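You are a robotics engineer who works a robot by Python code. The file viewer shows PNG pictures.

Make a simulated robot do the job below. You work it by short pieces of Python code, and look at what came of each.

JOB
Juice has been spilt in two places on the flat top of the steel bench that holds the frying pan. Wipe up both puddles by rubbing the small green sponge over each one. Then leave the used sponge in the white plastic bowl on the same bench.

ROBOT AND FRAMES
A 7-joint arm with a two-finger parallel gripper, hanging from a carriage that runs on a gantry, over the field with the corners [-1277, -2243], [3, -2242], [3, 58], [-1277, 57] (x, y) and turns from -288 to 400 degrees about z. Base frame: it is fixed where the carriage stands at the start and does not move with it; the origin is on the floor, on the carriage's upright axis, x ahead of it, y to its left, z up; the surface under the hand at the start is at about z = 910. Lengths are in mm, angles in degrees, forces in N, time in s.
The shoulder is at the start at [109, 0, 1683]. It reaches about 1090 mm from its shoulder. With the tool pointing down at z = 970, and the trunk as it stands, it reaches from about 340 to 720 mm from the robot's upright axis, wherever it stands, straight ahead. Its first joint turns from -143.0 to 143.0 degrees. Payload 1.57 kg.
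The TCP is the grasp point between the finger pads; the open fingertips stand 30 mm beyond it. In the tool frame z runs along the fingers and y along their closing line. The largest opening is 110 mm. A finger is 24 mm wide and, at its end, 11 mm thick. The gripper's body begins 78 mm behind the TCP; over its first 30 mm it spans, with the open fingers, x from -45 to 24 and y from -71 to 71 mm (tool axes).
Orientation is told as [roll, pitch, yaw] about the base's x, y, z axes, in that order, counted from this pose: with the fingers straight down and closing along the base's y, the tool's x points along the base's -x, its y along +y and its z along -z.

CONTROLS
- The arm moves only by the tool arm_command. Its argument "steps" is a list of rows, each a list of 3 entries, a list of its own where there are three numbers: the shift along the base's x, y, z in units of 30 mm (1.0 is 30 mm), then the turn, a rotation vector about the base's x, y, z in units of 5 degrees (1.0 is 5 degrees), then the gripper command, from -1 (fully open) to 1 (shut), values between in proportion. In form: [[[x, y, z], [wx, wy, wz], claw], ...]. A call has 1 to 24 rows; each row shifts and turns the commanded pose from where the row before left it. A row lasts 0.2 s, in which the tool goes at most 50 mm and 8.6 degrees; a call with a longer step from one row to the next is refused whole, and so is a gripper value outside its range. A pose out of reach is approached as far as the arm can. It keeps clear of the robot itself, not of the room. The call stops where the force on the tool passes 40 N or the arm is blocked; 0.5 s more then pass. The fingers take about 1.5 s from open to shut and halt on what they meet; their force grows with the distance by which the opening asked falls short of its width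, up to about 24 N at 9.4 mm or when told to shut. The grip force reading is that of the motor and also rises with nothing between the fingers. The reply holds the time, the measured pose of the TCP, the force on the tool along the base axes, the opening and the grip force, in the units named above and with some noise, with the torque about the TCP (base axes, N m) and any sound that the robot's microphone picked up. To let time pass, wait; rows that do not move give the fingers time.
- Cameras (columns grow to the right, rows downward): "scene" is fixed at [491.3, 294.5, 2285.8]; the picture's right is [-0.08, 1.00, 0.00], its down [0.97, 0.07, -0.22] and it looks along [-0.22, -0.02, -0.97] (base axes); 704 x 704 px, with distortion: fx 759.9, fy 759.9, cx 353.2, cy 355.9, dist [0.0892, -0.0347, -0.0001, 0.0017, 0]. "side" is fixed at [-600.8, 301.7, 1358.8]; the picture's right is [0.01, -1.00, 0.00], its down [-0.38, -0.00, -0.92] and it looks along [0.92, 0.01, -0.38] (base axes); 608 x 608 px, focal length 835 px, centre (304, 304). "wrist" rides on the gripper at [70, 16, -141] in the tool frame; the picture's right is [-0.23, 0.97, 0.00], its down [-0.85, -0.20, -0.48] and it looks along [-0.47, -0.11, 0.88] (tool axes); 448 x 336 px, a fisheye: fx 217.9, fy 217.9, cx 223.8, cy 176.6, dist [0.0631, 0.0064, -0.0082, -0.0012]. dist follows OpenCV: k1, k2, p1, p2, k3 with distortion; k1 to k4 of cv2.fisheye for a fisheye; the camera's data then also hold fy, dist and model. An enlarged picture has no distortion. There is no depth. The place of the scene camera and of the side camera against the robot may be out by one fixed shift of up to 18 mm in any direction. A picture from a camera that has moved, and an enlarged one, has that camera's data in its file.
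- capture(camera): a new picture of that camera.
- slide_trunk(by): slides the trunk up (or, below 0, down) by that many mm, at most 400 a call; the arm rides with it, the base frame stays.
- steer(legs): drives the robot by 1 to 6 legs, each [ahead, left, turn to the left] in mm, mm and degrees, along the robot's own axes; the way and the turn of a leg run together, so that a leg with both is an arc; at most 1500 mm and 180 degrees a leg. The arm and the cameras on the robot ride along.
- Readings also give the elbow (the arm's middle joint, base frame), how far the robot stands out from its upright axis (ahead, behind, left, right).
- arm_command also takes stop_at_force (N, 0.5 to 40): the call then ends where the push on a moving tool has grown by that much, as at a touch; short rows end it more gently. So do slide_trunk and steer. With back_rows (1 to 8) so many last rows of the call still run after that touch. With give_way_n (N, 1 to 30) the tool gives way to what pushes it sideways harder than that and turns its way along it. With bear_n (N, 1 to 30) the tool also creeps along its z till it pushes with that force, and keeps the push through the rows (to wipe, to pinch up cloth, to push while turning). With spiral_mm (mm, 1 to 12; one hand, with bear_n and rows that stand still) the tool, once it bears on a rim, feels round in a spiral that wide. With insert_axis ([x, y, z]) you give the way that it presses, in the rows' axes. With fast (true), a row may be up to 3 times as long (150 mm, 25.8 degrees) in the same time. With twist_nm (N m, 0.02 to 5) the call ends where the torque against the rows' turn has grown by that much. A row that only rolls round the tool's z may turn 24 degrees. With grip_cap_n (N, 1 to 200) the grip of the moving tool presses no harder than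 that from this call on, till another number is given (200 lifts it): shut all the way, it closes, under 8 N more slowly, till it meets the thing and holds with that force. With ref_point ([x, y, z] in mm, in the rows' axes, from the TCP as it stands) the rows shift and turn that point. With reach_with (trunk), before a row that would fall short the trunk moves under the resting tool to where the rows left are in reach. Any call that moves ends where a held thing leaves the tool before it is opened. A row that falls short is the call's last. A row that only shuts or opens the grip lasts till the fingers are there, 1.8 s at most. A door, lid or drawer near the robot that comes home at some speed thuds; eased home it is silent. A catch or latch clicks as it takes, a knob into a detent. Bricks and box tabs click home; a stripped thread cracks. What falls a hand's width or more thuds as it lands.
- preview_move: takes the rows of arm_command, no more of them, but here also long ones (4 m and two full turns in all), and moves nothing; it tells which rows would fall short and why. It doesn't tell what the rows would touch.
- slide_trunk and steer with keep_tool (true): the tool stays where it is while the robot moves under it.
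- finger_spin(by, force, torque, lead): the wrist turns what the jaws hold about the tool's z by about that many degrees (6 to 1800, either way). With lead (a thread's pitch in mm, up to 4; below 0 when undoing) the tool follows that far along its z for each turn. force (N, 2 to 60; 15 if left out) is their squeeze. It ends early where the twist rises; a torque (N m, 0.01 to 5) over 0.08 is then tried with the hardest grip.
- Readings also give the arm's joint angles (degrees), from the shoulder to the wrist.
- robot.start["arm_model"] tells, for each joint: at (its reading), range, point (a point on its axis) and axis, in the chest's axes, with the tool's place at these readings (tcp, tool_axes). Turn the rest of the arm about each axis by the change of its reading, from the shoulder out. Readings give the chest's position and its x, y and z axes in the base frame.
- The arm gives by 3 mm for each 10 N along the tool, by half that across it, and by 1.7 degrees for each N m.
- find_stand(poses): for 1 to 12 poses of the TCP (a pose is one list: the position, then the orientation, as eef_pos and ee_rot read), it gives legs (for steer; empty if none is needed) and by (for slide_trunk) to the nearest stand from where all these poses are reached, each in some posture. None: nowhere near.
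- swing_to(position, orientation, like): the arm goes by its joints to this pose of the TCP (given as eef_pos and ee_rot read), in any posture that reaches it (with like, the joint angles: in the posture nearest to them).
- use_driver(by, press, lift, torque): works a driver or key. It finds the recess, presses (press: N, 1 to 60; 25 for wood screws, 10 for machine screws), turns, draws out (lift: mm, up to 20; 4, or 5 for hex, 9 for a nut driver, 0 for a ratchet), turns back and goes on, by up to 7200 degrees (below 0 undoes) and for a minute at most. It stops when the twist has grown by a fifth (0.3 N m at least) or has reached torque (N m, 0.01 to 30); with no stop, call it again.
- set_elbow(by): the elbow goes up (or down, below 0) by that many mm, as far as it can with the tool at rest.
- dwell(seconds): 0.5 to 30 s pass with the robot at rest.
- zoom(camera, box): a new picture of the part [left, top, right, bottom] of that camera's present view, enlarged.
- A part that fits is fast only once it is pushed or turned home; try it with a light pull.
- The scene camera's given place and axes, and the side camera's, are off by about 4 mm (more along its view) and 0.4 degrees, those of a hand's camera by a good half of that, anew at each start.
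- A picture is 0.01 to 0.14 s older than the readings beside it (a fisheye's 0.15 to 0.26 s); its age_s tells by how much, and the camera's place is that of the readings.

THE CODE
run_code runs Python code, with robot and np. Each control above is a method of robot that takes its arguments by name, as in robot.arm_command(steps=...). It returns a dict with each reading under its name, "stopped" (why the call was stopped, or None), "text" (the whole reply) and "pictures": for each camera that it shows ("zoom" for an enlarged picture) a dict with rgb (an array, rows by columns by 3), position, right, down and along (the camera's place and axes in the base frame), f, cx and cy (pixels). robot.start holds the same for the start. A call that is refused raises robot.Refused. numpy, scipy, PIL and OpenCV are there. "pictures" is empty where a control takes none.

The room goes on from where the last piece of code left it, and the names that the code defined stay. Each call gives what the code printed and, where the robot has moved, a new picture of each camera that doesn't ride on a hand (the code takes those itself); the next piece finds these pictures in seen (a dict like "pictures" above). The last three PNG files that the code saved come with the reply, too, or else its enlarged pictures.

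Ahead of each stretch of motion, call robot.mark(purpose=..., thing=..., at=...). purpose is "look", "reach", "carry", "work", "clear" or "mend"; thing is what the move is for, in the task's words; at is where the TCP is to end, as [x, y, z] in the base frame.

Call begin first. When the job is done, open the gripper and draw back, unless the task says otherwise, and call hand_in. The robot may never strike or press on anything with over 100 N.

Request:
begin()

```text
The code runs in /workdir/runs/start0.
time_s: 0.0
eef_pos: [469.0, 456.5, 1000.1]
ee_rot: [-0.1, 0.1, -0.2]
force: [-0.6, 1.0, 0.3]
moment: [0.0, -0.01, 0.01]
width: 109.8
grasp_force: 0.0
joint angles: [-13.0, 15.6, -25.3, 7.7, -31.9, -30.0, 54.7]
elbow: [347.1, 283.1, 1321.2]
trunk travel left (down, up): [-536.0, 59.0]
robot x, y, heading: [-0.6, 1.5, 0.1]
stands out: [534.0, 140.0, 528.0, 100.0]
chest position: [-1.0, 0.6, 1596.7]
chest axes: [[1.0, 0.0, 0.0], [0.0, 1.0, 0.0], [0.0, 0.0, 1.0]]
at 0 s; pictures: scene, side
```

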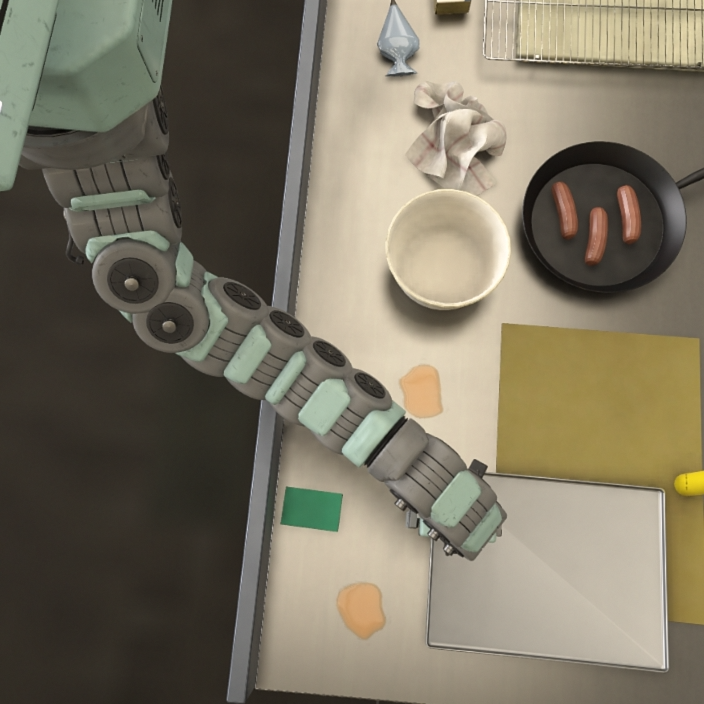

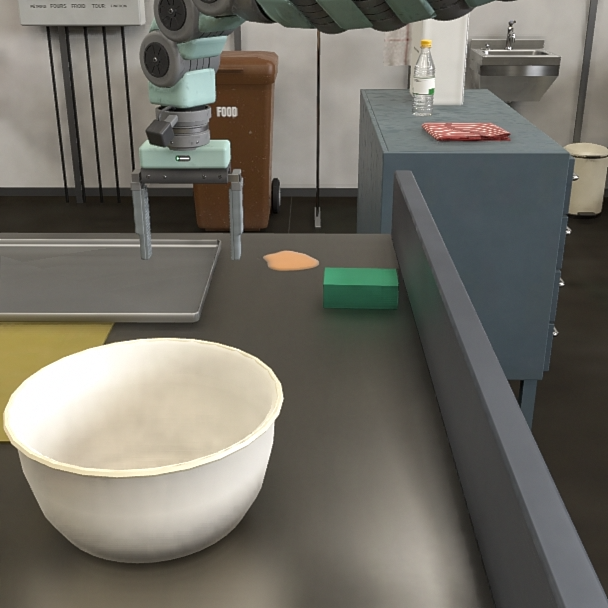

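```python
import numpy as np, cv2
from PIL import Image
S=robot.start
print(S.keys())
print(S['text'])
print(S['arm_model'])
for k,v in S['pictures'].items():
    print(k,{a:b for a,b in v.items() if a!='rgb'})
w=robot.capture(camera='wrist')
print({a:b for a,b in w['pictures']['wrist'].items() if a!='rgb'})
Image.fromarray(w['pictures']['wrist']['rgb']).resize((896,672)).save('w.png')
z1=robot.zoom(camera='scene',box=[240,460,420,660])
Image.fromarray(z1['pictures']['zoom']['rgb']).save('z1.png')
z2=robot.zoom(camera='side',box=[240,200,440,360])
Image.fromarray(z2['pictures']['zoom']['rgb']).save('z2.png')
for z in (z1,z2): print({a:b for a,b in z['pictures']['zoom'].items() if a!='rgb'}, z['pictures']['zoom']['rgb'].shape)
```

```text
dict_keys(['stopped', 'text', 'time_s', 'eef_pos', 'ee_rot', 'force', 'moment', 'width', 'grasp_force', 'joint angles', 'elbow', 'trunk travel left (down, up)', 'robot x, y, heading', 'stands out', 'chest position', 'chest axes', 'pictures', 'arm_model'])
time_s: 0.0
eef_pos: [469.0, 456.5, 1000.1]
ee_rot: [-0.1, 0.1, -0.2]
force: [-0.6, 1.0, 0.3]
moment: [0.0, -0.01, 0.01]
width: 109.8
grasp_force: 0.0
joint angles: [-13.0, 15.6, -25.3, 7.7, -31.9, -30.0, 54.7]
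elbow: [347.1, 283.1, 1321.2]
trunk travel left (down, up): [-536.0, 59.0]
robot x, y, heading: [-0.6, 1.5, 0.1]
stands out: [534.0, 140.0, 528.0, 100.0]
chest position: [-1.0, 0.6, 1596.7]
chest axes: [[1.0, 0.0, 0.0], [0.0, 1.0, 0.0], [0.0, 0.0, 1.0]]
{'at': [-13.03, 15.59, -25.28, 7.68, -31.89, -29.97, 54.69], 'range': [[-141.0, 141.0], [-24.0, 37.0], [-36.0, 36.0], [-17.0, 37.0], [-164.0, 164.0], [-39.0, 39.0], [-172.0, 172.0]], 'point': [[110.0, 0.0, 85.0], [159.9, 11.6, -118.5], [241.7, 59.0, -203.4], [345.9, 283.3, -275.8], [383.6, 336.4, -275.9], [469.2, 457.2, -365.1], [469.2, 457.2, -425.1]], 'axis': [[0.0, 0.0, -1.0], [0.6765, -2.9227, 0.0], [-1.3346, -0.3089, -1.4572], [2.7658, -1.968, -2.1159], [0.5788, 0.8154, -0.0018], [2.4463, -1.7365, -0.0027], [-0.001, 0.0001, -1.0]], 'slides': [False, False, False, False, False, False, False], 'tcp': [469.0, 457.2, -598.1], 'tool_axes': [[-1.0, 0.001, 0.001], [0.001, 1.0, 0.0001], [-0.001, 0.0001, -1.0]]}
scene {'position': array([ 491.3,  294.5, 2285.8]), 'right': array([-0.076 ,  0.9971,  0.    ]), 'down': array([ 0.9719,  0.0741, -0.2234]), 'along': array([-0.2228, -0.017 , -0.9747]), 'f': 759.9, 'cx': 353.2, 'cy': 355.9, 'fy': 759.9, 'dist': array([ 0.0892, -0.0347, -0.0001,  0.0017,  0.    ]), 'model': 'radial', 'age_s': 0.039}
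wrist {'position': array([ 398.4,  474.2, 1139.9]), 'right': array([0.2278, 0.9737, 0.0015]), 'down': array([ 0.8552, -0.2009,  0.4777]), 'along': array([ 0.4654, -0.1075, -0.8786]), 'f': 217.9, 'cx': 223.8, 'cy': 176.6, 'fy': 217.9, 'dist': array([ 0.0631,  0.0064, -0.0082, -0.0012]), 'model': 'fisheye', 'age_s': 0.192}
side {'position': array([-600.8,  301.7, 1358.8]), 'right': array([ 0.007, -1.   ,  0.   ]), 'down': array([-0.3847, -0.0027, -0.923 ]), 'along': array([ 0.923 ,  0.0065, -0.3847]), 'f': 835.2, 'cx': 304.0, 'cy': 304.0, 'age_s': 0.05}
{'position': array([ 398.4,  474.2, 1139.9]), 'right': array([0.2278, 0.9737, 0.0015]), 'down': array([ 0.8552, -0.2009,  0.4777]), 'along': array([ 0.4654, -0.1075, -0.8786]), 'f': 217.9, 'cx': 223.8, 'cy': 176.6, 'fy': 217.9, 'dist': array([ 0.0631,  0.0064, -0.0082, -0.0012]), 'model': 'fisheye', 'age_s': 0.192}
{'position': array([ 491.3,  294.5, 2285.8]), 'right': array([-0.076 ,  0.9971,  0.    ]), 'down': array([ 0.9719,  0.0741, -0.2234]), 'along': array([-0.2228, -0.017 , -0.9747]), 'f': 2722.9, 'cx': 434.9, 'cy': -371.9, 'age_s': 0.039} (704, 704, 3)
{'position': array([-600.8,  301.7, 1358.8]), 'right': array([ 0.007, -1.   ,  0.   ]), 'down': array([-0.3847, -0.0027, -0.923 ]), 'along': array([ 0.923 ,  0.0065, -0.3847]), 'f': 2539.1, 'cx': 194.6, 'cy': 377.0, 'age_s': 0.05} (608, 608, 3)
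at 0 s; pictures: w.png, z1.png, z2.png
```

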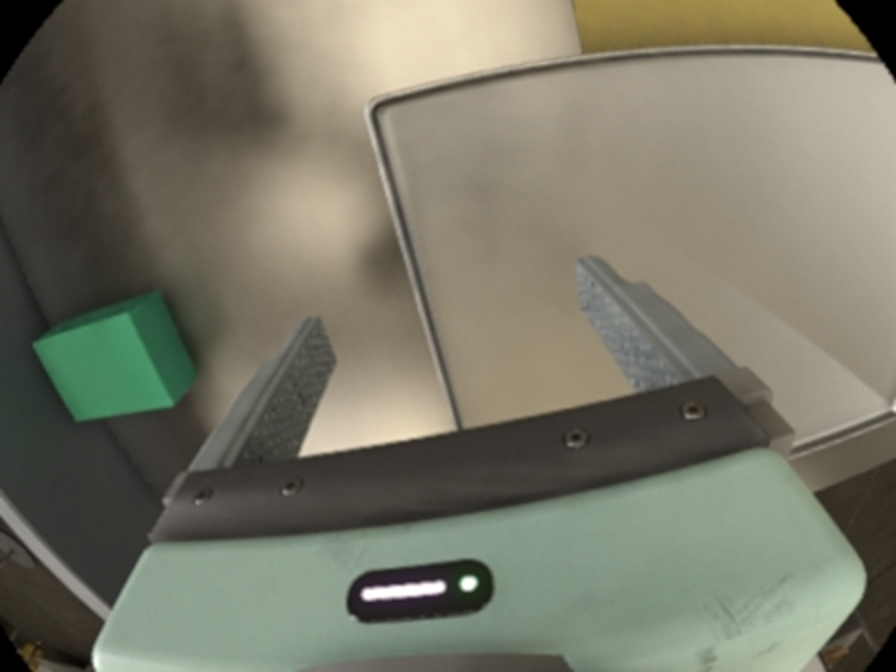

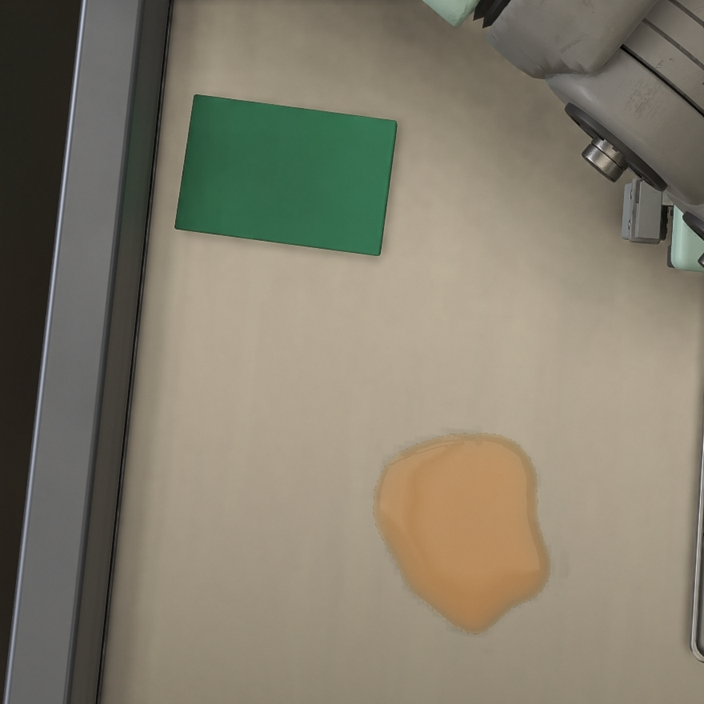

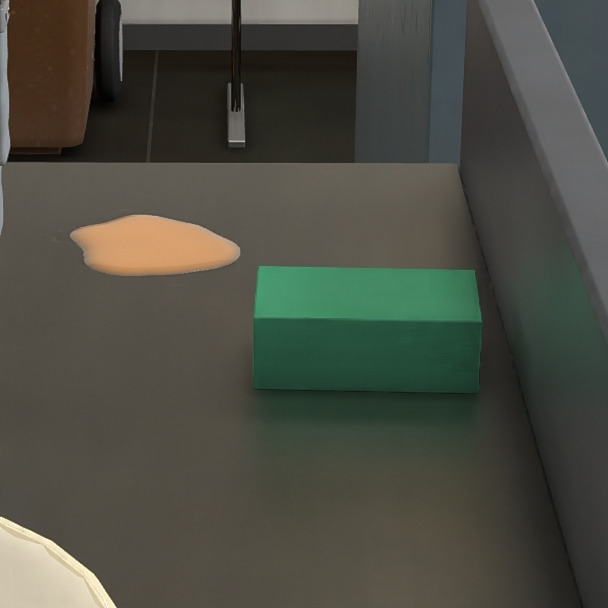

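```python
def ray(P,u,v):
    f=P['f']; fy=P.get('fy',f)
    K=np.array([[f,0,P['cx']],[0,fy,P['cy']],[0,0,1.]])
    pt=np.array([[[u,v]]],float)
    m=P.get('model')
    if m=='fisheye': n=cv2.fisheye.undistortPoints(pt,K,np.array(P['dist'],float))[0,0]
    elif m=='radial': n=cv2.undistortPoints(pt,K,np.array(P['dist'],float))[0,0]
    else: n=np.array([(u-P['cx'])/f,(v-P['cy'])/fy])
    d=n[0]*np.array(P['right'])+n[1]*np.array(P['down'])+np.array(P['along'])
    return np.array(P['position'],float),d/np.linalg.norm(d)
def onz(P,u,v,z):
    o,d=ray(P,u,v); return o+d*(z-o[2])/d[2]
def proj(P,X):
    X=np.atleast_2d(np.array(X,float))-np.array(P['position'])
    c=np.stack([X@np.array(P['right']),X@np.array(P['down']),X@np.array(P['along'])],1)
    f=P['f']; fy=P.get('fy',f)
    K=np.array([[f,0,P['cx']],[0,fy,P['cy']],[0,0,1.]])
    m=P.get('model')
    if m=='fisheye': r=cv2.fisheye.projectPoints(c[None],np.zeros(3),np.zeros(3),K,np.array(P['dist'],float))[0][0]
    else: r=cv2.projectPoints(c,np.zeros(3),np.zeros(3),K,np.array(P['dist'],float) if m=='radial' else np.zeros(5))[0][:,0]
    return r
def tri(*rays):
    A=np.zeros((3,3));b=np.zeros(3)
    for o,d in rays:
        M=np.eye(3)-np.outer(d,d);A+=M;b+=M@o
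    X=np.linalg.solve(A,b)
    return X,[round(float(np.linalg.norm(np.cross(X-o,d))),1) for o,d in rays]
np.set_printoptions(precision=1,suppress=True)
Z1=z1['pictures']['zoom'];Z2=z2['pictures']['zoom'];W=w['pictures']['wrist']
SC=S['pictures']['scene'];SD=S['pictures']['side']
# sponge top corners: (near x, low y),(near x, high y),(far x, high y),(far x, low y)
a=[(195,95),(397,121),(380,255),(175,228)]
b=[(481,321),(254,318),(259,267),(475,270)]
c=[(33/2,344/2),(129/2,311/2),(173/2,406/2),(77/2,420/2)]
for p,q,r in zip(a,b,c):
    print('sc+side',tri(ray(Z1,*p),ray(Z2,*q)),'sc+wr',tri(ray(Z1,*p),ray(W,*r)),'side+wr',tri(ray(Z2,*q),ray(W,*r)))
print('bottom near', onz(Z2,254,388,910),onz(Z2,478,392,910))
print('wrist bottoms',onz(W,160/2,291/2,910),onz(W,197/2,375/2,910))
print('puddle side',onz(Z2,70,236,910),onz(Z2,240,252,910),onz(Z2,140,214,910),onz(Z2,140,275,910))
print('puddle scene',onz(Z1,549,570,910),onz(Z1,375,505,910),onz(Z1,475,633,910),onz(Z1,480,433,910))
z3=robot.zoom(camera='scene',box=[360,170,540,450]);Z3=z3['pictures']['zoom']
Image.fromarray(Z3['rgb']).save('z3.png')
z4=robot.zoom(camera='side',box=[100,130,280,310]);Z4=z4['pictures']['zoom']
Image.fromarray(Z4['rgb']).save('z4.png')
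```

```text
sc+side (array([426.9, 179.1, 957.5]), [5.4, 5.4]) sc+wr (array([428.9, 172.6, 939.6]), [3.4, 3.4]) side+wr (array([431.6, 185.8, 952. ]), [3.6, 3.6])
sc+side (array([431.4, 277.3, 956.6]), [5.7, 5.7]) sc+wr (array([433.2, 272. , 935.6]), [2.9, 2.9]) side+wr (array([434.2, 285.2, 952.8]), [3.3, 3.3])
sc+side (array([494.6, 274.2, 957.1]), [5.7, 5.7]) sc+wr (array([498. , 270. , 940.3]), [3.9, 3.9]) side+wr (array([496.3, 281.6, 953.9]), [2.9, 2.9])
sc+side (array([489.9, 175.7, 957.9]), [5.5, 5.5]) sc+wr (array([493.1, 169.8, 939.3]), [3.9, 3.9]) side+wr (array([493.5, 182.8, 952.1]), [4.4, 4.4])
bottom near [463.2 282.2 910. ] [459.2 180.8 910. ]
wrist bottoms [435.4 280.  910. ] [497.7 276.4 910. ]
puddle side [669.8 376.7 910. ] [645.4 286.8 910. ] [705.9 340.6 910. ] [610.6 338.  910. ]
puddle scene [635.4 360.4 910. ] [612.1 274.7 910. ] [666.7 327.1 910. ] [574.9 322.8 910. ]
at 0 s; pictures: z3.png, z4.png
```

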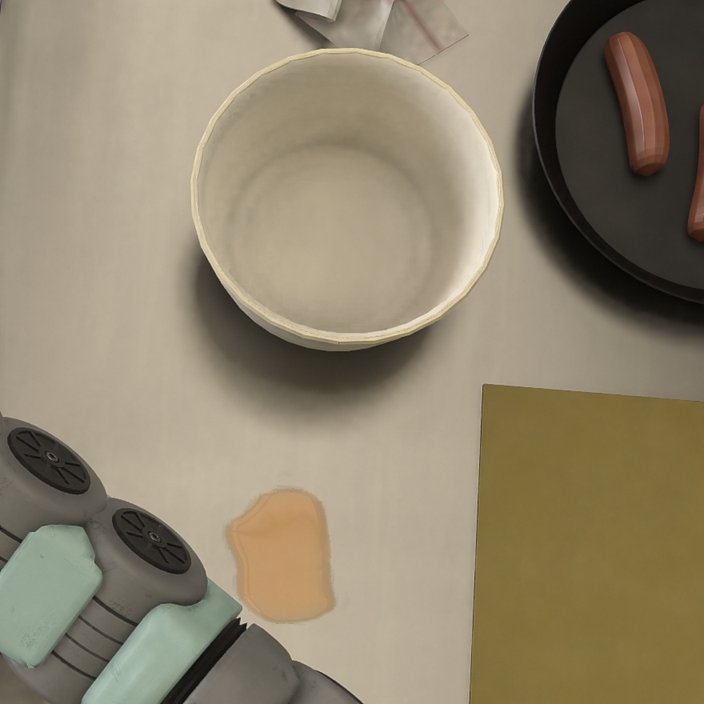

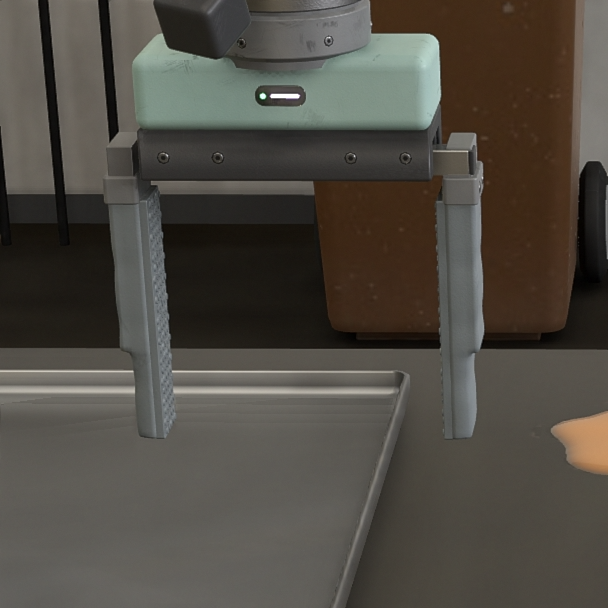

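```python
tips=np.array([[457,456.5+54.9,970.1],[457,456.5-54.9,970.1],[481,456.5+54.9,970.1],[481,456.5-54.9,970.1]])
print(proj(Z4,tips)); print(proj(W,tips)*2)
print(Z4['f'])
im=Image.fromarray(Z4['rgb']).crop((100,380,520,460)).resize((1260,240),Image.BICUBIC); im.save('a.png')
zw=robot.zoom(camera='wrist',box=[0,120,130,240]);ZW=zw['pictures']['zoom']
print({a:b for a,b in ZW.items() if a!='rgb'},ZW['rgb'].shape)
Image.fromarray(ZW['rgb']).resize((ZW['rgb'].shape[1]*2,ZW['rgb'].shape[0]*2),Image.BICUBIC).save('zw.png')
z5=robot.zoom(camera='scene',box=[390,440,520,570]);Z5=z5['pictures']['zoom']
Image.fromarray(Z5['rgb']).save('z5.png')
```

```text
[[182.8 465.7]
 [457.5 466.4]
 [193.  445.4]
 [462.3 446.1]]
[[568.1 259.2]
 [315.1 315.4]
 [574.3 311.7]
 [333.5 362.2]]
2821.2
{'position': array([ 398.4,  474.2, 1139.9]), 'right': array([0.2, 1. , 0. ]), 'down': array([ 0.9, -0.2,  0.5]), 'along': array([ 0.5, -0.1, -0.9]), 'f': 420.0, 'cx': 638.1, 'cy': 213.5, 'age_s': 0.192} (448, 448, 3)
at 0 s; pictures: a.png, zw.png, z5.png
```

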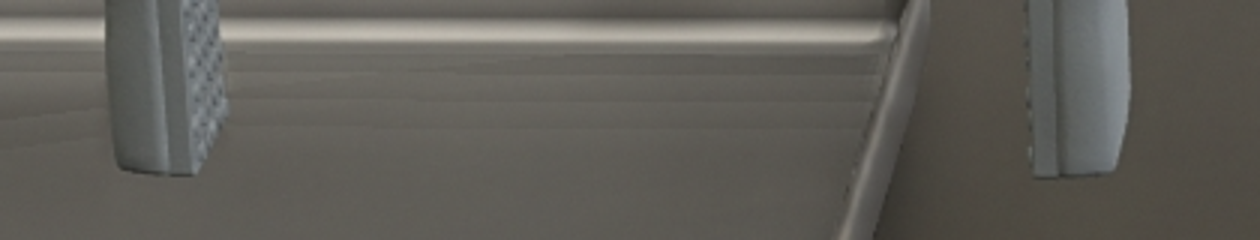

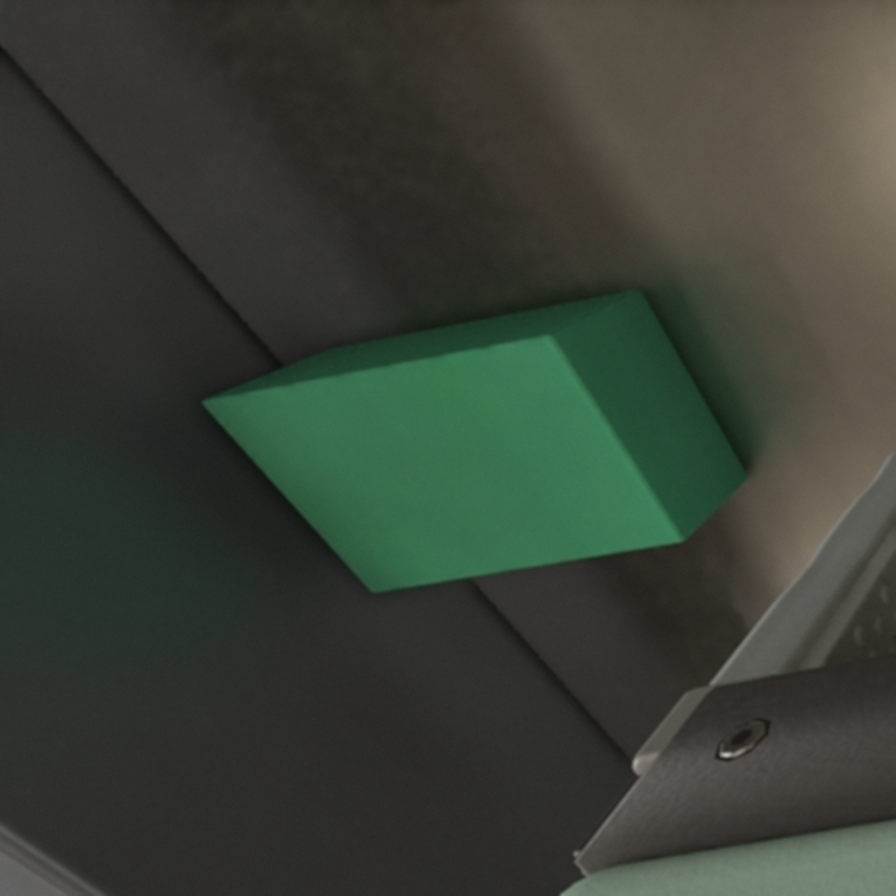

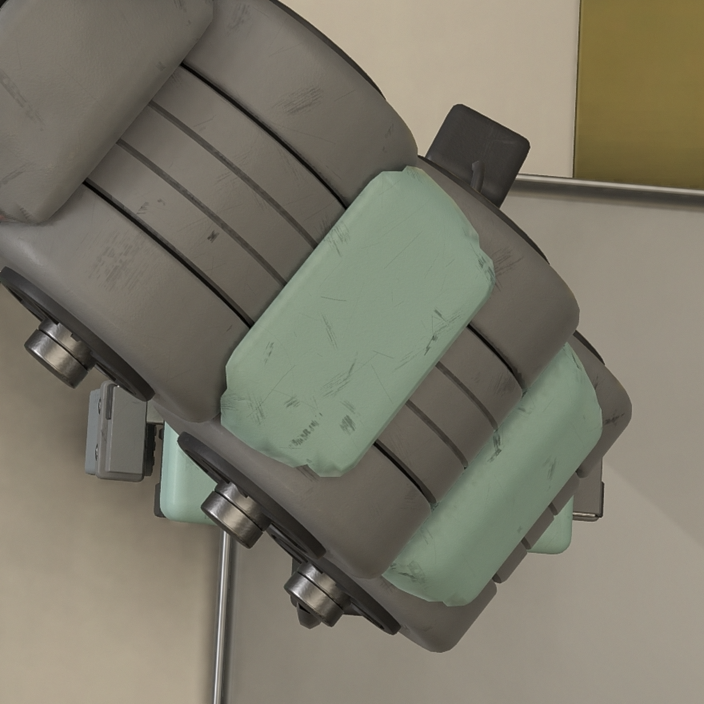

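```python
from scipy.optimize import least_squares
from scipy.spatial.transform import Rotation as Rot
def adj(P,d):
    Q=dict(P); R=Rot.from_rotvec(np.radians(d[3:6])).as_matrix()
    Q['position']=np.array(P['position'])+d[:3]
    for k in('right','down','along'):Q[k]=R@np.array(P[k])
    return Q
def spc(p):
    cx,cy,yaw,L,Wd,H,zt=p
    c,s=np.cos(np.radians(yaw)),np.sin(np.radians(yaw))
    pts=[]
    for z in (zt+H,zt):
        for sx,sy in((-1,-1),(-1,1),(1,1),(1,-1)):
            pts.append([cx+c*sx*Wd/2-s*sy*L/2,cy+s*sx*Wd/2+c*sy*L/2,z])
    return np.array(pts)
obs_sc={0:(195,95),1:(397,121),2:(380,255),3:(175,228)}
obs_sd={0:(481,321),1:(254,318),2:(259,267),3:(475,270),4:(478,392),5:(254,388)}
obs_w={0:(202/2,403/2),1:(551/2,336/2),2:(683/2,541/2),3:(373/2,592/2),5:(640/2,291/2),6:(748/2,474/2)}
def cams(x):
    sh=x[7:10]
    return np.r_[sh+x[10:13],x[13:16]],np.r_[sh+x[16:19],x[19:22]],x[22:28]
def res(x):
    P=spc(x[:7]); dsc,dsd,dw=cams(x); r=[]
    for k,v in obs_sc.items(): r+=list((proj(adj(Z1,dsc),P[k])[0]-v)/1.5)
    for k,v in obs_sd.items(): r+=list((proj(adj(Z2,dsd),P[k])[0]-v)/1.5)
    for k,v in obs_w.items(): r+=list((proj(adj(ZW,dw),P[k])[0]-v)/1.2)
    t=np.array([[459,456.5+55.5,970.1],[459,456.5-55.5,970.1]])
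    r+=list((proj(adj(Z4,dsd),t)-[[165,438.5],[444,439]]).ravel()/3)
    # tray corners (near, far) on rim
    T1=x[28:31];T2=x[31:34]
    r+=list((proj(adj(W,dw),T1)[0]-[372/2,102/2])/1.2)
    r+=list((proj(adj(SD,dsd),T1)[0]-[198,315])/1.5)
    r+=list((proj(adj(Z4,dsd),T2)[0]-[405,374])/3)
    r+=list((proj(adj(SC,dsc),T2)[0]-[428.5,645])/1.2)
    r.append((T1[2]-T2[2])/0.5)
    # puddle
    for i,(p,q) in enumerate((((549,570),(70,236)),((375,505),(240,252)),((475,633),(140,214)))):
        X=np.r_[x[34+2*i:36+2*i],x[6]+.5]
        r+=list((proj(adj(Z1,dsc),X)[0]-p)/3)+list((proj(adj(Z2,dsd),X)[0]-q)/3)
    r+=list(x[7:10]/9)+list(x[10:13]/3)+list(x[13:16]/.25)+list(x[16:19]/3)+list(x[19:22]/.25)+list(x[22:25]/1.5)+list(x[25:28]/.2)
    r.append((x[6]-910)/4)
    return np.array(r)
x0=np.r_[462,228,-3,100,64,40,910,np.zeros(21),400,440,925,690,440,925,635,360,612,275,666,327]
sol=least_squares(res,x0); x=sol.x
np.set_printoptions(precision=2,suppress=True)
print(x[:7],sol.cost); print(cams(x)); print(x[28:])
cov=np.linalg.inv(sol.jac.T@sol.jac); print(np.sqrt(np.diag(cov))[:10])
print(res(x))
dsc,dsd,dw=cams(x)
```

```text
[464.75 226.93  -2.67  99.01  63.51  34.06 910.37] 8.873275362558966
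(array([ 2.51,  1.45, -7.1 ,  0.21, -0.07,  0.13]), array([ 1.67, -0.98, -8.89,  0.04,  0.13, -0.24]), array([ 0.03, -2.15, -0.5 ,  0.01, -0.07, -0.08]))
[376.07 441.37 926.73 668.02 439.06 926.83 638.42 367.82 615.29 281.51
 669.9  333.65]
[1.84 1.29 0.24 0.56 0.49 0.5  1.3  4.44 3.8  4.26]
[-0.55 -0.01  0.18 -0.04  0.19 -0.06  0.02  0.29  0.43 -0.    0.27 -0.63
 -0.51 -0.15 -0.62  0.21  0.22  0.6  -0.15  0.48  0.62 -0.41 -0.32  0.25
 -0.47 -0.3  -0.23 -0.5   0.31 -0.14 -0.12  1.17  0.62  0.23  0.52  0.08
 -0.76  0.17 -1.34 -0.55 -0.12  0.62 -0.2   0.26 -0.2   0.7  -0.18  0.74
 -0.68  0.02 -0.28 -0.01 -0.91 -0.06 -0.   -0.07  0.01  0.22  0.02 -0.84
  0.18  0.41  0.16  0.83 -0.29  0.53 -0.1  -0.4  -0.44  0.18  0.52 -0.94
  0.02 -1.43 -0.33  0.05 -0.33 -0.4   0.09]
at 0 s; pictures: none, as the robot has not moved
```

```python
np.set_printoptions(precision=1,suppress=True)
ZT=910.4
def pud(P,z=ZT):
    rgb=P['rgb'].astype(float); hsv=cv2.cvtColor(P['rgb'],cv2.COLOR_RGB2HSV)
    m=((hsv[...,0]>8)&(hsv[...,0]<19)&(hsv[...,1]>75)).astype(np.uint8)
    m=cv2.morphologyEx(m,cv2.MORPH_OPEN,np.ones((3,3),np.uint8))
    cs,_=cv2.findContours(m,cv2.RETR_EXTERNAL,cv2.CHAIN_APPROX_NONE)
    out=[]
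    for c in cs:
        if cv2.contourArea(c)>1500:
            out.append(np.array([onz(adj(P,dsc),*p[0],z)[:2] for p in c[::4]]))
    return out
for P in (Z1,Z3):
    for o in pud(P): print(o.min(0),o.max(0),o.mean(0))
PA=pud(Z1)[0]; PB=[o for o in pud(Z3) if o[:,0].mean()>150][0]
aSC,aSD,aZ1,aZ2,aZ3=adj(SC,dsc),adj(SD,dsd),adj(Z1,dsc),adj(Z2,dsd),adj(Z3,dsc)
print('upstand foot',onz(aZ1,172,0,ZT),onz(aZ1,101,700,ZT),onz(aZ2,459,165,ZT),onz(aZ2,581,605,ZT),onz(adj(ZW,dw),0,23,ZT),onz(adj(ZW,dw),315,380,ZT))
print('upstand top far corner',tri(ray(aSC,245,703),ray(aSD,395.5,171)),tri(ray(aSC,227,701),ray(aSD,412,171)))
for z in (990,1000,1010,1020):
    print(z,onz(aZ1,139,0,z),onz(aZ1,64,700,z),onz(aZ1,81,0,z),'|',onz(aSD,395.5,171,z),onz(aSD,548,606,z),onz(aSD,589,606,z))
print('bowl')
for z in (1000,1010,1020,1030):
    pts=np.array([onz(aZ3,*p,z)[:2] for p in((191,195),(503,200),(348,47),(348,345))])
    pts2=np.array([onz(aSD,*p,z)[:2] for p in((284,396),(4,420),(160,338),(125,477))])
    print(z,pts.ravel(),pts2.ravel())
print('tray',[onz(aSC,*p,927) for p in ((427,646),(432,540),(668,671),(665,489))])
print('board',onz(aZ3,483,384,912),onz(aZ3,470,700,912))
print('bench end',onz(aSC,258,689,ZT),onz(aSC,440,703,ZT))
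```

```text
[578.7 281. ] [669.7 366.7] [620.2 326.3]
[188.9 364.4] [287.5 444.8] [240.1 408.6]
[-193.5  640.2] [-75.8 682.3] [-135.4  667. ]
upstand foot [383.3 160.3 910.4] [713.6 159.7 910.4] [755.  157.3 910.4] [231.6 161.1 910.4] [342.3 160.3 910.4] [607.1 161.  910.4]
upstand top far corner (array([ 758.4,  155. , 1018.7]), [1.2, 1.2]) (array([ 757.5,  127.7, 1018.9]), [1.1, 1.1])
990 [390.9 152.7 990. ] [702.1 151.2 990. ] [393.1 125.5 990. ] | [876.4 141.  990. ] [-207.9  156.2  990. ] [-207.9  131.7  990. ]
1000 [ 391.7  153.8 1000. ] [ 700.4  152.3 1000. ] [ 393.9  126.9 1000. ] | [ 835.4  145.5 1000. ] [-218.8  160.2 1000. ] [-218.7  136.4 1000. ]
1010 [ 392.5  155.  1010. ] [ 698.8  153.4 1010. ] [ 394.7  128.2 1010. ] | [ 794.4  149.9 1010. ] [-229.7  164.2 1010. ] [-229.6  141.1 1010. ]
1020 [ 393.3  156.1 1020. ] [ 697.2  154.6 1020. ] [ 395.4  129.5 1020. ] | [ 753.4  154.3 1020. ] [-240.5  168.2 1020. ] [-240.5  145.8 1020. ]
bowl
1000 [   2.4  319.8  -11.4  539.8 -119.3  424.7  103.8  436. ] [ 31.  320.   -9.3 547.  148.1 445.4 -89.4 432.3]
1010 [   6.2  319.6   -7.5  537.9 -114.5  423.7  106.8  434.9] [  13.   319.4  -26.2  539.9  126.8  441.3 -104.   428.6]
1020 [  10.1  319.4   -3.5  536.  -109.7  422.6  109.9  433.8] [  -5.   318.9  -43.   532.9  105.4  437.1 -118.6  424.8]
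1030 [  13.9  319.2    0.4  534.1 -104.9  421.6  112.9  432.7] [ -23.   318.3  -59.9  525.9   84.1  433.  -133.1  421. ]
tray [array([669.2, 437. , 927. ]), array([499.6, 436.9, 927. ]), array([671.2, 828.5, 927. ]), array([379.3, 831.8, 927. ])]
board [ 99.  546.6 912. ] [332.7 545.6 912. ]
bench end [758.9 163.2 910.4] [756.1 464.3 910.4]
at 0 s; pictures: none, as the robot has not moved
```

```python
def P6(x,y,z,yaw): return [x,y,z,0,0,yaw]
for yaw in (88,-92):
    poses=[P6(465,227,951,yaw),P6(465,227,1020,yaw),P6(560,305,950,yaw),P6(690,345,950,yaw),P6(690,305,950,yaw),P6(300,385,950,yaw),P6(180,425,950,yaw),P6(180,405,1090,yaw),P6(0,428,1090,yaw),P6(0,428,960,yaw)]
    try:
        r=robot.find_stand(poses=poses); print(yaw,r['text'])
    except Exception as e: print(e)
def prev(wps,start=None):
    p=np.array(start if start is not None else [469,456.5,1000.1,-0.2]);rows=[]
    for q in wps:
        q=np.array(q,float);d=q-p;rows.append([list(d[:3]/30),[0,0,d[3]/5],-1]);p=q
    return robot.preview_move(steps=rows)
for yaw in (88,-92):
    r=prev([[465,227,1020,yaw],[465,227,951,yaw],[560,305,950,yaw],[690,345,950,yaw],[300,385,950,yaw],[180,425,950,yaw],[180,405,1090,yaw],[0,428,1090,yaw],[0,428,960,yaw]])
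    print(r['text'])
```

```text
88 legs: None
by: None
-92 legs: None
by: None
would fall short: row 4, 5 (row 4: the arm can't take that pose from this posture; short by 62.0 mm and 0.0 degrees; another posture of the arm reaches the last pose; with reach_with the robot looks for a place from which the rows are in reach)
would fall short: row 4, 5 (row 4: the arm can't take that pose from this posture; short by 63.0 mm and 0.0 degrees; another posture of the arm reaches the last pose; with reach_with the robot looks for a place from which the rows are in reach)
at 0 s; pictures: scene, side
```

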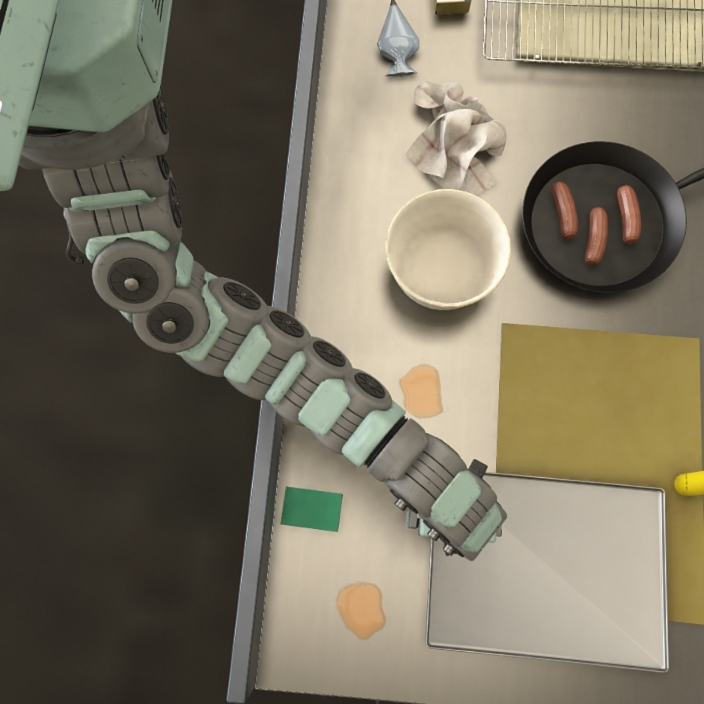

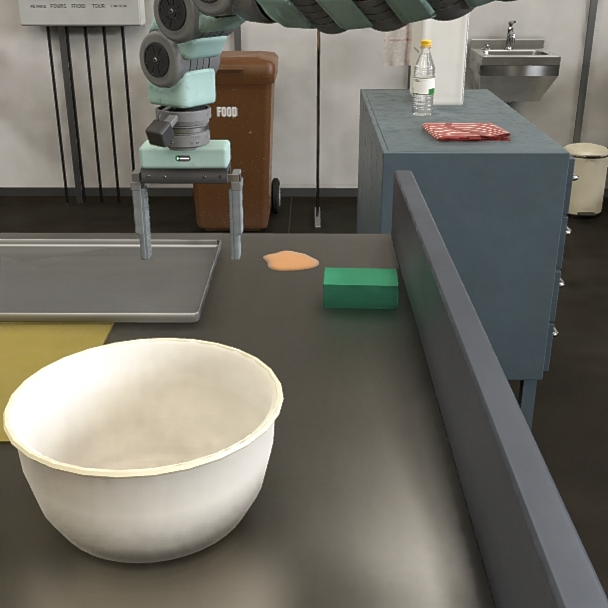

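```python
def fs(name,poses):
    try:
        r=robot.find_stand(poses=poses); print(name,r['text'].replace('\n',' '))
    except Exception as e: print(name,e)
yaw=88
sp=[P6(465,227,951,yaw),P6(465,227,1010,yaw)]
A=[P6(570,310,950,yaw),P6(670,340,950,yaw),P6(670,310,950,yaw),P6(570,340,950,yaw)]
A2=[P6(590,324,950,yaw),P6(655,324,950,yaw)]
B=[P6(290,390,950,yaw),P6(190,420,950,yaw),P6(190,390,950,yaw),P6(290,420,950,yaw)]
Bo=[P6(180,405,1080,yaw),P6(0,428,1080,yaw),P6(0,428,960,yaw)]
fs('sp',sp);fs('A',A);fs('A2',A2);fs('B',B);fs('Bo',Bo);fs('sp+A',sp+A);fs('sp+A+B',sp+A+B);fs('B+Bo',B+Bo);fs('all',sp[:1]+A+B+Bo);fs('all2',sp+A2+B+Bo)
fs('A690',[P6(690,345,950,yaw)])
```

```text
sp legs: [] by: 0.0
A legs: [] by: -200.0
A2 legs: [[0.0, 57.7, 0.0]] by: -200.0
B legs: [] by: 0.0
Bo legs: [] by: 0.0
sp+A legs: [[0.0, 57.7, 0.0]] by: -100.0
sp+A+B legs: [[0.0, 57.7, 0.0]] by: -100.0
B+Bo legs: [] by: 0.0
all legs: None by: None
all2 legs: [[0.0, 57.7, 0.0]] by: 0.0
A690 legs: [] by: -400.0
at 0 s; pictures: scene, side
```

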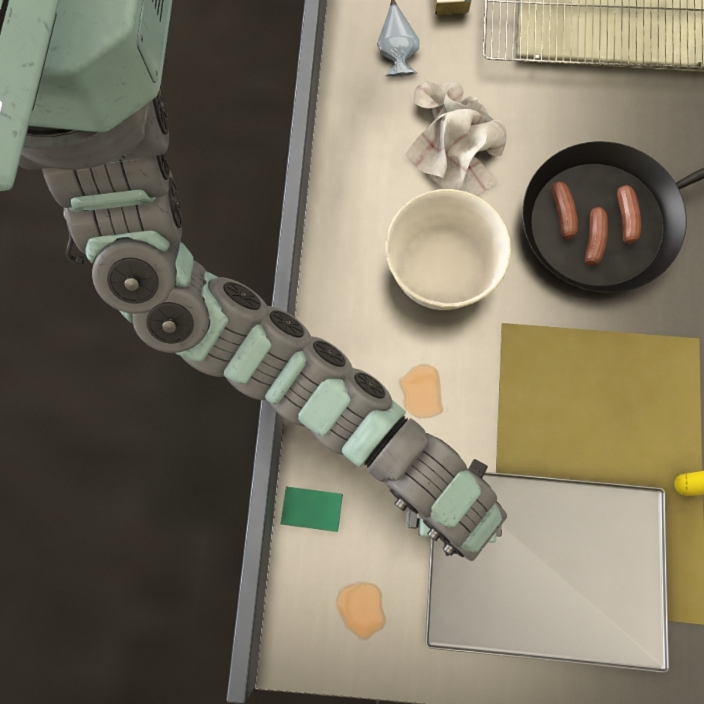

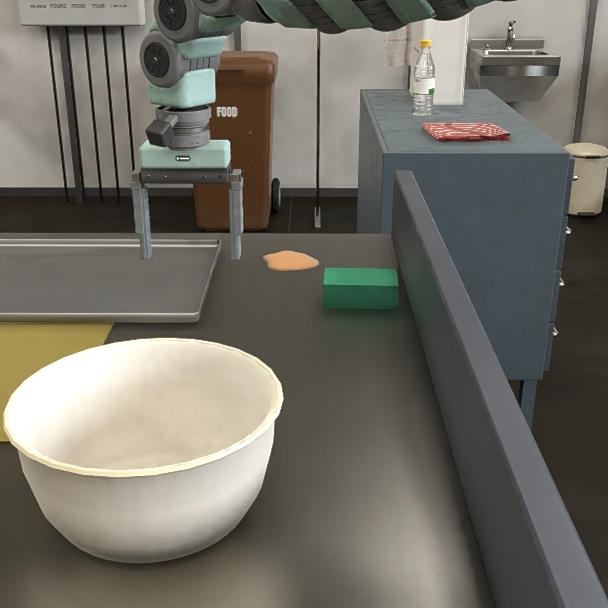

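```python
AM=S['arm_model']; q0=np.array(AM['at']); lim=np.array(AM['range']); PT=np.array(AM['point']); AX=np.array(AM['axis'])
def fk(q,pts=False):
    R=np.eye(3);t=np.zeros(3);J=[]
    for i in range(7):
        J.append(R@PT[i]+t)
        Ri=Rot.from_rotvec(AX[i]*np.radians(q[i]-q0[i])).as_matrix()
        t=t+R@(PT[i]-Ri@PT[i]);R=R@Ri
    p=R@np.array(AM['tcp'])+t; M=R@np.array(AM['tool_axes']).T
    return (p,M,np.array(J)) if pts else (p,M)
R0=np.diag([-1,1,-1.])
def ik(pos,yaw,base,qi,reg=0.02):
    bx,by,bh,dz=base
    Rb=Rot.from_euler('z',bh,degrees=True).as_matrix()
    pt=Rb.T@(np.array(pos,float)-[bx,by,1597.5+dz]); Mt=Rb.T@Rot.from_euler('z',yaw,degrees=True).as_matrix()@R0
    n=np.linalg.norm(AX,axis=1)
    def r(q):
        p,M=fk(q); return np.r_[p-pt,np.degrees(Rot.from_matrix(M@Mt.T).as_rotvec())*10,(q-qi)*n*reg]
    s=least_squares(r,np.clip(qi,lim[:,0]+.01,lim[:,1]-.01),bounds=(lim[:,0],lim[:,1]))
    return s.x,np.linalg.norm(s.fun[:6])
path=[(469,456,1000,0),(465,227,1000,88),(465,227,951,88),(465,240,990,88),(570,310,950,88),(680,310,950,88),(680,340,950,88),(570,340,950,88),(450,340,990,88),(290,390,950,88),(185,390,950,88),(185,420,950,88),(290,420,950,88),(190,410,1085,88),(0,428,1085,88),(0,428,960,88)]
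def chk(base,path=path):
    q=q0.copy();print('base',base)
    last=np.array(path[0],float)
    for wp in path:
        wp=np.array(wp,float)
        for s in np.linspace(0,1,5)[1:]:
            c=last+(wp-last)*s
            q,e=ik(c[:3],c[3],base,q)
        last=wp
        J=fk(q,True)[2]
        print(wp,q,round(e,1),'elbow z',round(J[3,2]+1597+base[3]))
for base in ((0,1,0,0),(0,58,0,0),(0,58,0,-100),(0,58,20,-100),(0,1,0,-150)): chk(base)
```

```text
base (0, 1, 0, 0)
[ 469.  456. 1000.    0.] [-11.9  15.4 -26.    7.6 -33.1 -29.9  54.7] 0.0 elbow z 1322
[ 465.  227. 1000.   88.] [ 21.1  22.8 -36.  -11.8 -32.4 -13.5 -12.5] 0.0 elbow z 1452
[465. 227. 951.  88.] [ 16.4  20.1 -31.5 -11.4 -44.4 -13.   -7.6] 0.0 elbow z 1405
[465. 240. 990.  88.] [ 18.8  22.1 -34.9 -11.2 -34.3 -14.  -11.8] 0.0 elbow z 1441
[570. 310. 950.  88.] [ -0.7  18.7 -19.9   1.  -22.6 -22.8 -43.8] 0.0 elbow z 1344
[680. 310. 950.  88.] [-19.1  18.4  -4.6   7.6  -5.2 -28.  -60.9] 50.1 elbow z 1308
[680. 340. 950.  88.] [-21.4  18.6  -4.6   7.6  -5.1 -28.1 -58.6] 62.6 elbow z 1311
[570. 340. 950.  88.] [-26.1  20.6  -5.    1.1  -5.1 -22.2 -51. ] 0.0 elbow z 1348
[450. 340. 990.  88.] [-34.   25.8  -5.8 -10.8  -4.4 -11.5 -39. ] 0.0 elbow z 1449
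[290. 390. 950.  88.] [-57.3  24.1  -3.5 -12.4  -5.5  -7.6 -19. ] 0.0 elbow z 1414
[185. 390. 950.  88.] [-73.8  24.   -1.3 -14.3  -3.1  -5.   -8.7] 0.0 elbow z 1412
[185. 420. 950.  88.] [-74.2  24.1  -1.7 -12.6  -2.7  -7.4  -8.2] 0.0 elbow z 1414
[290. 420. 950.  88.] [-59.6  24.   -2.8 -10.6  -3.5  -9.9 -20. ] 0.0 elbow z 1412
[ 190.  410. 1085.   88.] [-90.5  31.   12.6 -17.   -3.1  -8.2 -20. ] 0.0 elbow z 1548
[   0.  428. 1085.   88.] [-113.6   30.9   10.3  -15.7   -1.9   -9.9    6.7] 0.0 elbow z 1547
[  0. 428. 960.  88.] [-109.6   24.5    6.9  -11.6    8.4   -9.2    0.9] 0.0 elbow z 1423
base (0, 58, 0, 0)
[ 469.  456. 1000.    0.] [  8.5  14.6 -34.7   1.3 -43.4 -26.3  63.3] 0.0 elbow z 1361
[ 465.  227. 1000.   88.] [ 24.9  23.6 -36.  -14.4 -36.6 -10.5  -9.6] 0.0 elbow z 1461
[465. 227. 951.  88.] [ 23.6  20.1 -32.9 -14.1 -55.6 -11.    1.7] 0.0 elbow z 1411
[465. 240. 990.  88.] [ 24.2  22.6 -35.6 -13.8 -39.5 -11.4  -7.9] 0.0 elbow z 1449
[570. 310. 950.  88.] [ 10.6  19.3 -23.7  -2.4 -26.8 -20.1 -41.9] 0.0 elbow z 1365
[680. 310. 950.  88.] [-14.5  18.1  -4.6   7.6  -5.3 -28.  -65.5] 29.0 elbow z 1303
[680. 340. 950.  88.] [-17.   18.3  -4.6   7.6  -5.3 -28.  -63. ] 39.7 elbow z 1305
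[570. 340. 950.  88.] [-19.9  22.3  -5.9  -3.5  -5.7 -17.9 -53.9] 0.0 elbow z 1381
[450. 340. 990.  88.] [-29.   26.1  -5.9 -13.4  -5.7  -8.3 -42.4] 0.0 elbow z 1453
[290. 390. 950.  88.] [-56.7  23.9  -0.9 -15.3  -3.3  -3.5 -26.3] 0.0 elbow z 1408
[185. 390. 950.  88.] [-73.1  23.3  -0.1 -17.   -2.4  -0.6 -12.3] 1.8 elbow z 1397
[185. 420. 950.  88.] [-73.8  23.8  -0.4 -15.7  -1.7  -2.9 -11.8] 0.0 elbow z 1407
[290. 420. 950.  88.] [-56.9  24.1  -2.7 -13.9  -5.7  -5.6 -20.6] 0.0 elbow z 1412
[ 190.  410. 1085.   88.] [-110.    31.4   29.7  -17.    -8.9   -8.1  -29.3] 0.0 elbow z 1549
[   0.  428. 1085.   88.] [-135.5   31.2   26.3  -16.3   -6.4   -9.1    0.7] 0.0 elbow z 1548
[  0. 428. 960.  88.] [-130.3   23.3   22.6  -14.1   37.3   -7.9  -36. ] 0.0 elbow z 1424
base (0, 58, 0, -100)
[ 469.  456. 1000.    0.] [  7.5  25.3 -36.   -3.2 -14.1 -24.4  68.1] 0.0 elbow z 1379
[ 465.  227. 1000.   88.] [ 23.1  33.  -36.  -15.8  17.2 -10.2 -54.3] 0.0 elbow z 1461
[465. 227. 951.  88.] [ 19.   28.6 -33.5 -15.6  -8.4  -8.8 -32.4] 0.0 elbow z 1414
[465. 240. 990.  88.] [ 20.3  32.  -35.2 -15.4  11.  -10.2 -47.6] 0.0 elbow z 1451
[570. 310. 950.  88.] [  6.7  26.9 -23.3  -7.6  -8.5 -17.8 -43.4] 0.0 elbow z 1381
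[680. 310. 950.  88.] [ -5.8  22.8 -10.8   3.4  -7.8 -27.8 -61.1] 0.0 elbow z 1295
[680. 340. 950.  88.] [-17.2  21.1  -4.7   7.6  -4.2 -31.3 -62.6] 3.2 elbow z 1257
[570. 340. 950.  88.] [-18.5  27.8  -7.4  -8.4  -2.2 -16.7 -53.5] 0.0 elbow z 1387
[450. 340. 990.  88.] [-23.9  31.2 -10.1 -16.6   2.8  -9.  -46.5] 0.0 elbow z 1453
[290. 390. 950.  88.] [-20.6  28.7 -32.2 -17.  -10.4  -6.9   6.6] 0.0 elbow z 1413
[185. 390. 950.  88.] [-30.9  28.5 -36.  -17.   -9.8  -7.2  24.1] 22.0 elbow z 1414
[185. 420. 950.  88.] [-32.7  28.5 -35.7 -16.8 -11.6  -7.3  26.9] 0.0 elbow z 1414
[290. 420. 950.  88.] [-21.1  28.6 -31.7 -15.2  -8.   -9.2   3.5] 0.0 elbow z 1413
[ 190.  410. 1085.   88.] [-29.3  37.  -35.3 -17.   35.7 -12.  -20. ] 54.1 elbow z 1501
[   0.  428. 1085.   88.] [-63.5  37.  -31.4 -17.   32.1 -12.5  10. ] 39.4 elbow z 1512
[  0. 428. 960.  88.] [-62.3  29.4 -33.7 -16.1  -3.7  -8.3  45.1] 0.0 elbow z 1423
base (0, 58, 20, -100)
[ 469.  456. 1000.    0.] [ 10.    9.3 -35.5  21.  -68.1 -38.6  16.2] 0.0 elbow z 1220
[ 465.  227. 1000.   88.] [  20.4    7.   -36.    30.7  -87.   -39.  -123.7] 5.9 elbow z 1209
[465. 227. 951.  88.] [  22.6    4.8  -34.3   29.9  -78.5  -37.6 -120.5] 0.0 elbow z 1182
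[465. 240. 990.  88.] [  19.6    6.8  -36.    30.2  -85.5  -38.8 -120.7] 0.0 elbow z 1207
[570. 310. 950.  88.] [ 27.4   8.7 -30.7  21.  -58.9 -37.7 -89.6] 0.0 elbow z 1181
[680. 310. 950.  88.] [ 25.   17.7 -17.3  11.5 -20.5 -34.4 -69.1] 0.0 elbow z 1220
[680. 340. 950.  88.] [ 16.8  19.4 -12.7   9.6 -13.1 -33.  -64.9] 0.0 elbow z 1237
[570. 340. 950.  88.] [ 20.3  10.1 -26.3  21.2 -50.3 -39.  -83.7] 0.0 elbow z 1165
[450. 340. 990.  88.] [   9.1    7.2  -35.4   28.   -80.6  -39.  -100.5] 0.0 elbow z 1205
[290. 390. 950.  88.] [-16.5   4.  -36.   31.9 -83.  -36.8 -89.6] 0.0 elbow z 1192
[185. 390. 950.  88.] [-36.8   3.7 -36.   34.6 -86.4 -36.9 -80.5] 0.0 elbow z 1190
[185. 420. 950.  88.] [-36.2   3.9 -35.8  32.8 -83.9 -37.  -73.8] 0.0 elbow z 1189
[290. 420. 950.  88.] [-19.3   4.8 -33.4  30.7 -78.2 -38.2 -82. ] 0.0 elbow z 1174
[ 190.  410. 1085.   88.] [ -47.6   12.1  -36.    37.  -114.   -39.   -90.9] 64.3 elbow z 1246
[   0.  428. 1085.   88.] [ -77.4   10.1  -36.    35.  -103.8  -39.   -49.4] 71.4 elbow z 1230
[  0. 428. 960.  88.] [-68.3   4.9 -34.8  32.4 -83.8 -38.  -40.6] 0.0 elbow z 1187
base (0, 1, 0, -150)
[ 469.  456. 1000.    0.] [ -7.   14.6 -36.   13.8 -49.8 -38.7  44.4] 0.0 elbow z 1218
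[ 465.  227. 1000.   88.] [ -10.9    8.1  -36.    28.8  -84.9  -39.  -104.9] 46.3 elbow z 1166
[465. 227. 951.  88.] [  -8.5    7.4  -36.    28.3  -82.5  -39.  -104.2] 4.9 elbow z 1161
[465. 240. 990.  88.] [ -11.     8.   -36.    28.2  -83.3  -39.  -101.8] 37.5 elbow z 1165
[570. 310. 950.  88.] [  2.7  11.7 -32.5  17.9 -55.4 -38.6 -72.1] 0.0 elbow z 1169
[680. 310. 950.  88.] [-19.2  22.7  -4.9   7.6  -3.7 -33.  -60.2] 1.3 elbow z 1237
[680. 340. 950.  88.] [-21.8  22.8  -4.7   7.6  -3.5 -32.8 -58. ] 14.7 elbow z 1240
[570. 340. 950.  88.] [-21.2  29.2  -9.   -6.9  -0.8 -20.1 -48.5] 0.0 elbow z 1365
[450. 340. 990.  88.] [-25.6  33.5 -12.7 -14.9   7.  -13.3 -42.8] 0.0 elbow z 1443
[290. 390. 950.  88.] [-39.2  32.  -18.4 -17.    7.8  -9.  -19. ] 0.0 elbow z 1413
[185. 390. 950.  88.] [-37.8  32.6 -30.7 -17.   15.6  -8.9  -3. ] 0.0 elbow z 1413
[185. 420. 950.  88.] [-40.4  32.3 -28.8 -15.4  10.7 -10.8   0.7] 0.0 elbow z 1410
[290. 420. 950.  88.] [-31.1  31.8 -25.4 -14.    6.7 -12.5 -11.5] 0.0 elbow z 1406
[ 190.  410. 1085.   88.] [-93.   37.   13.7 -17.  -14.4 -14.2 -10. ] 42.9 elbow z 1501
[   0.  428. 1085.   88.] [-109.9   37.     7.   -17.    -7.4  -14.4   14.3] 30.2 elbow z 1509
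[  0. 428. 960.  88.] [-119.2   32.2   14.6  -15.7   -5.9  -11.1    7.2] 0.0 elbow z 1420
at 0 s; pictures: none, as the robot has not moved
```

```python
from scipy.interpolate import CubicSpline, PchipInterpolator
last=S
def g_of(wd): return float(np.clip(1-2*wd/110,-1,1))
def cur(): return np.array(last['eef_pos'],float),np.array(last['ee_rot'],float)
def rows_from(pts,yaws,grips,start=None):
    p,e=cur() if start is None else start
    Rp=Rot.from_euler('xyz',e,degrees=True);rows=[]
    n=len(pts)
    for i,(q,y,g) in enumerate(zip(pts,yaws,grips)):
        k=1-(i+1)/n
        Rq=Rot.from_euler('xyz',[e[0]*k,e[1]*k,y],degrees=True)
        rv=np.degrees((Rq*Rp.inv()).as_rotvec())
        rows.append([[float(a) for a in (np.array(q)-p)/30],[float(a) for a in rv/5],float(g)]);p=np.array(q,float);Rp=Rq
    return rows
def ease(n,a=0.25):
    t=np.linspace(0,1,401);v=np.minimum(1,np.minimum(t,1-t)/a+0.05);s=np.cumsum(v);s=(s-s[0])/(s[-1]-s[0])
    return np.interp(np.arange(1,n+1)/n,t,s)
def path_rows(wps,yaw,g0,g1,n,start=None):
    p,e=cur() if start is None else start
    W_=np.vstack([p]+[np.array(a,float) for a in wps])
    d=np.r_[0,np.cumsum(np.linalg.norm(np.diff(W_,axis=0),axis=1))]
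    f=PchipInterpolator(d/d[-1],W_); s=ease(n)
    return rows_from(f(s),e[2]+(yaw-e[2])*s,g0+(g1-g0)*s,start)
def show(r):
    global last
    last=r; print(r['text'])
rows=path_rows([[464.8,227,1008]],87.3,-1,g_of(94),14)
print(np.max([np.linalg.norm(r[0])*30 for r in rows]),np.max([np.linalg.norm(r[1])*5 for r in rows]))
pv=robot.preview_move(steps=rows)['text'];print(pv)
if 'would fall short' not in pv:
    robot.mark(purpose='reach',thing='small green sponge',at=[464.8,227,952])
    show(robot.arm_command(steps=rows))
    w=robot.capture(camera='wrist');W2=w['pictures']['wrist']
    im=cv2.resize(W2['rgb'],None,fx=2.5,fy=2.5,interpolation=cv2.INTER_CUBIC)
    for u,v in proj(W2,spc(x[:7])): cv2.circle(im,(int((u+.5)*2.5),int((v+.5)*2.5)),3,(255,0,0),-1)
    Image.fromarray(im).save('w.png')
```

```text
21.18522630293602 8.071027324015956
every row is in reach
time_s: 3.3
eef_pos: [462.3, 227.8, 1005.7]
ee_rot: [0.0, -0.1, 87.8]
force: [0.1, 0.7, 0.1]
moment: [0.01, -0.01, 0.01]
width: 94.9
grasp_force: 0.0
joint angles: [-13.7, 2.9, -29.9, 26.1, -62.4, -35.3, -86.9]
elbow: [244.3, 222.9, 1279.6]
joints allow a turn about the tool's z of: [260.0, -90.0]
trunk travel left (down, up): [-536.0, 59.0]
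robot x, y, heading: [-0.6, 1.5, 0.1]
stands out: [528.0, 140.0, 298.0, 100.0]
chest position: [-0.0, -0.3, 1596.7]
chest axes: [[1.0, 0.0, 0.0], [0.0, 1.0, 0.0], [0.0, 0.0, 1.0]]
at 3 s; pictures: scene, side, w.png
```

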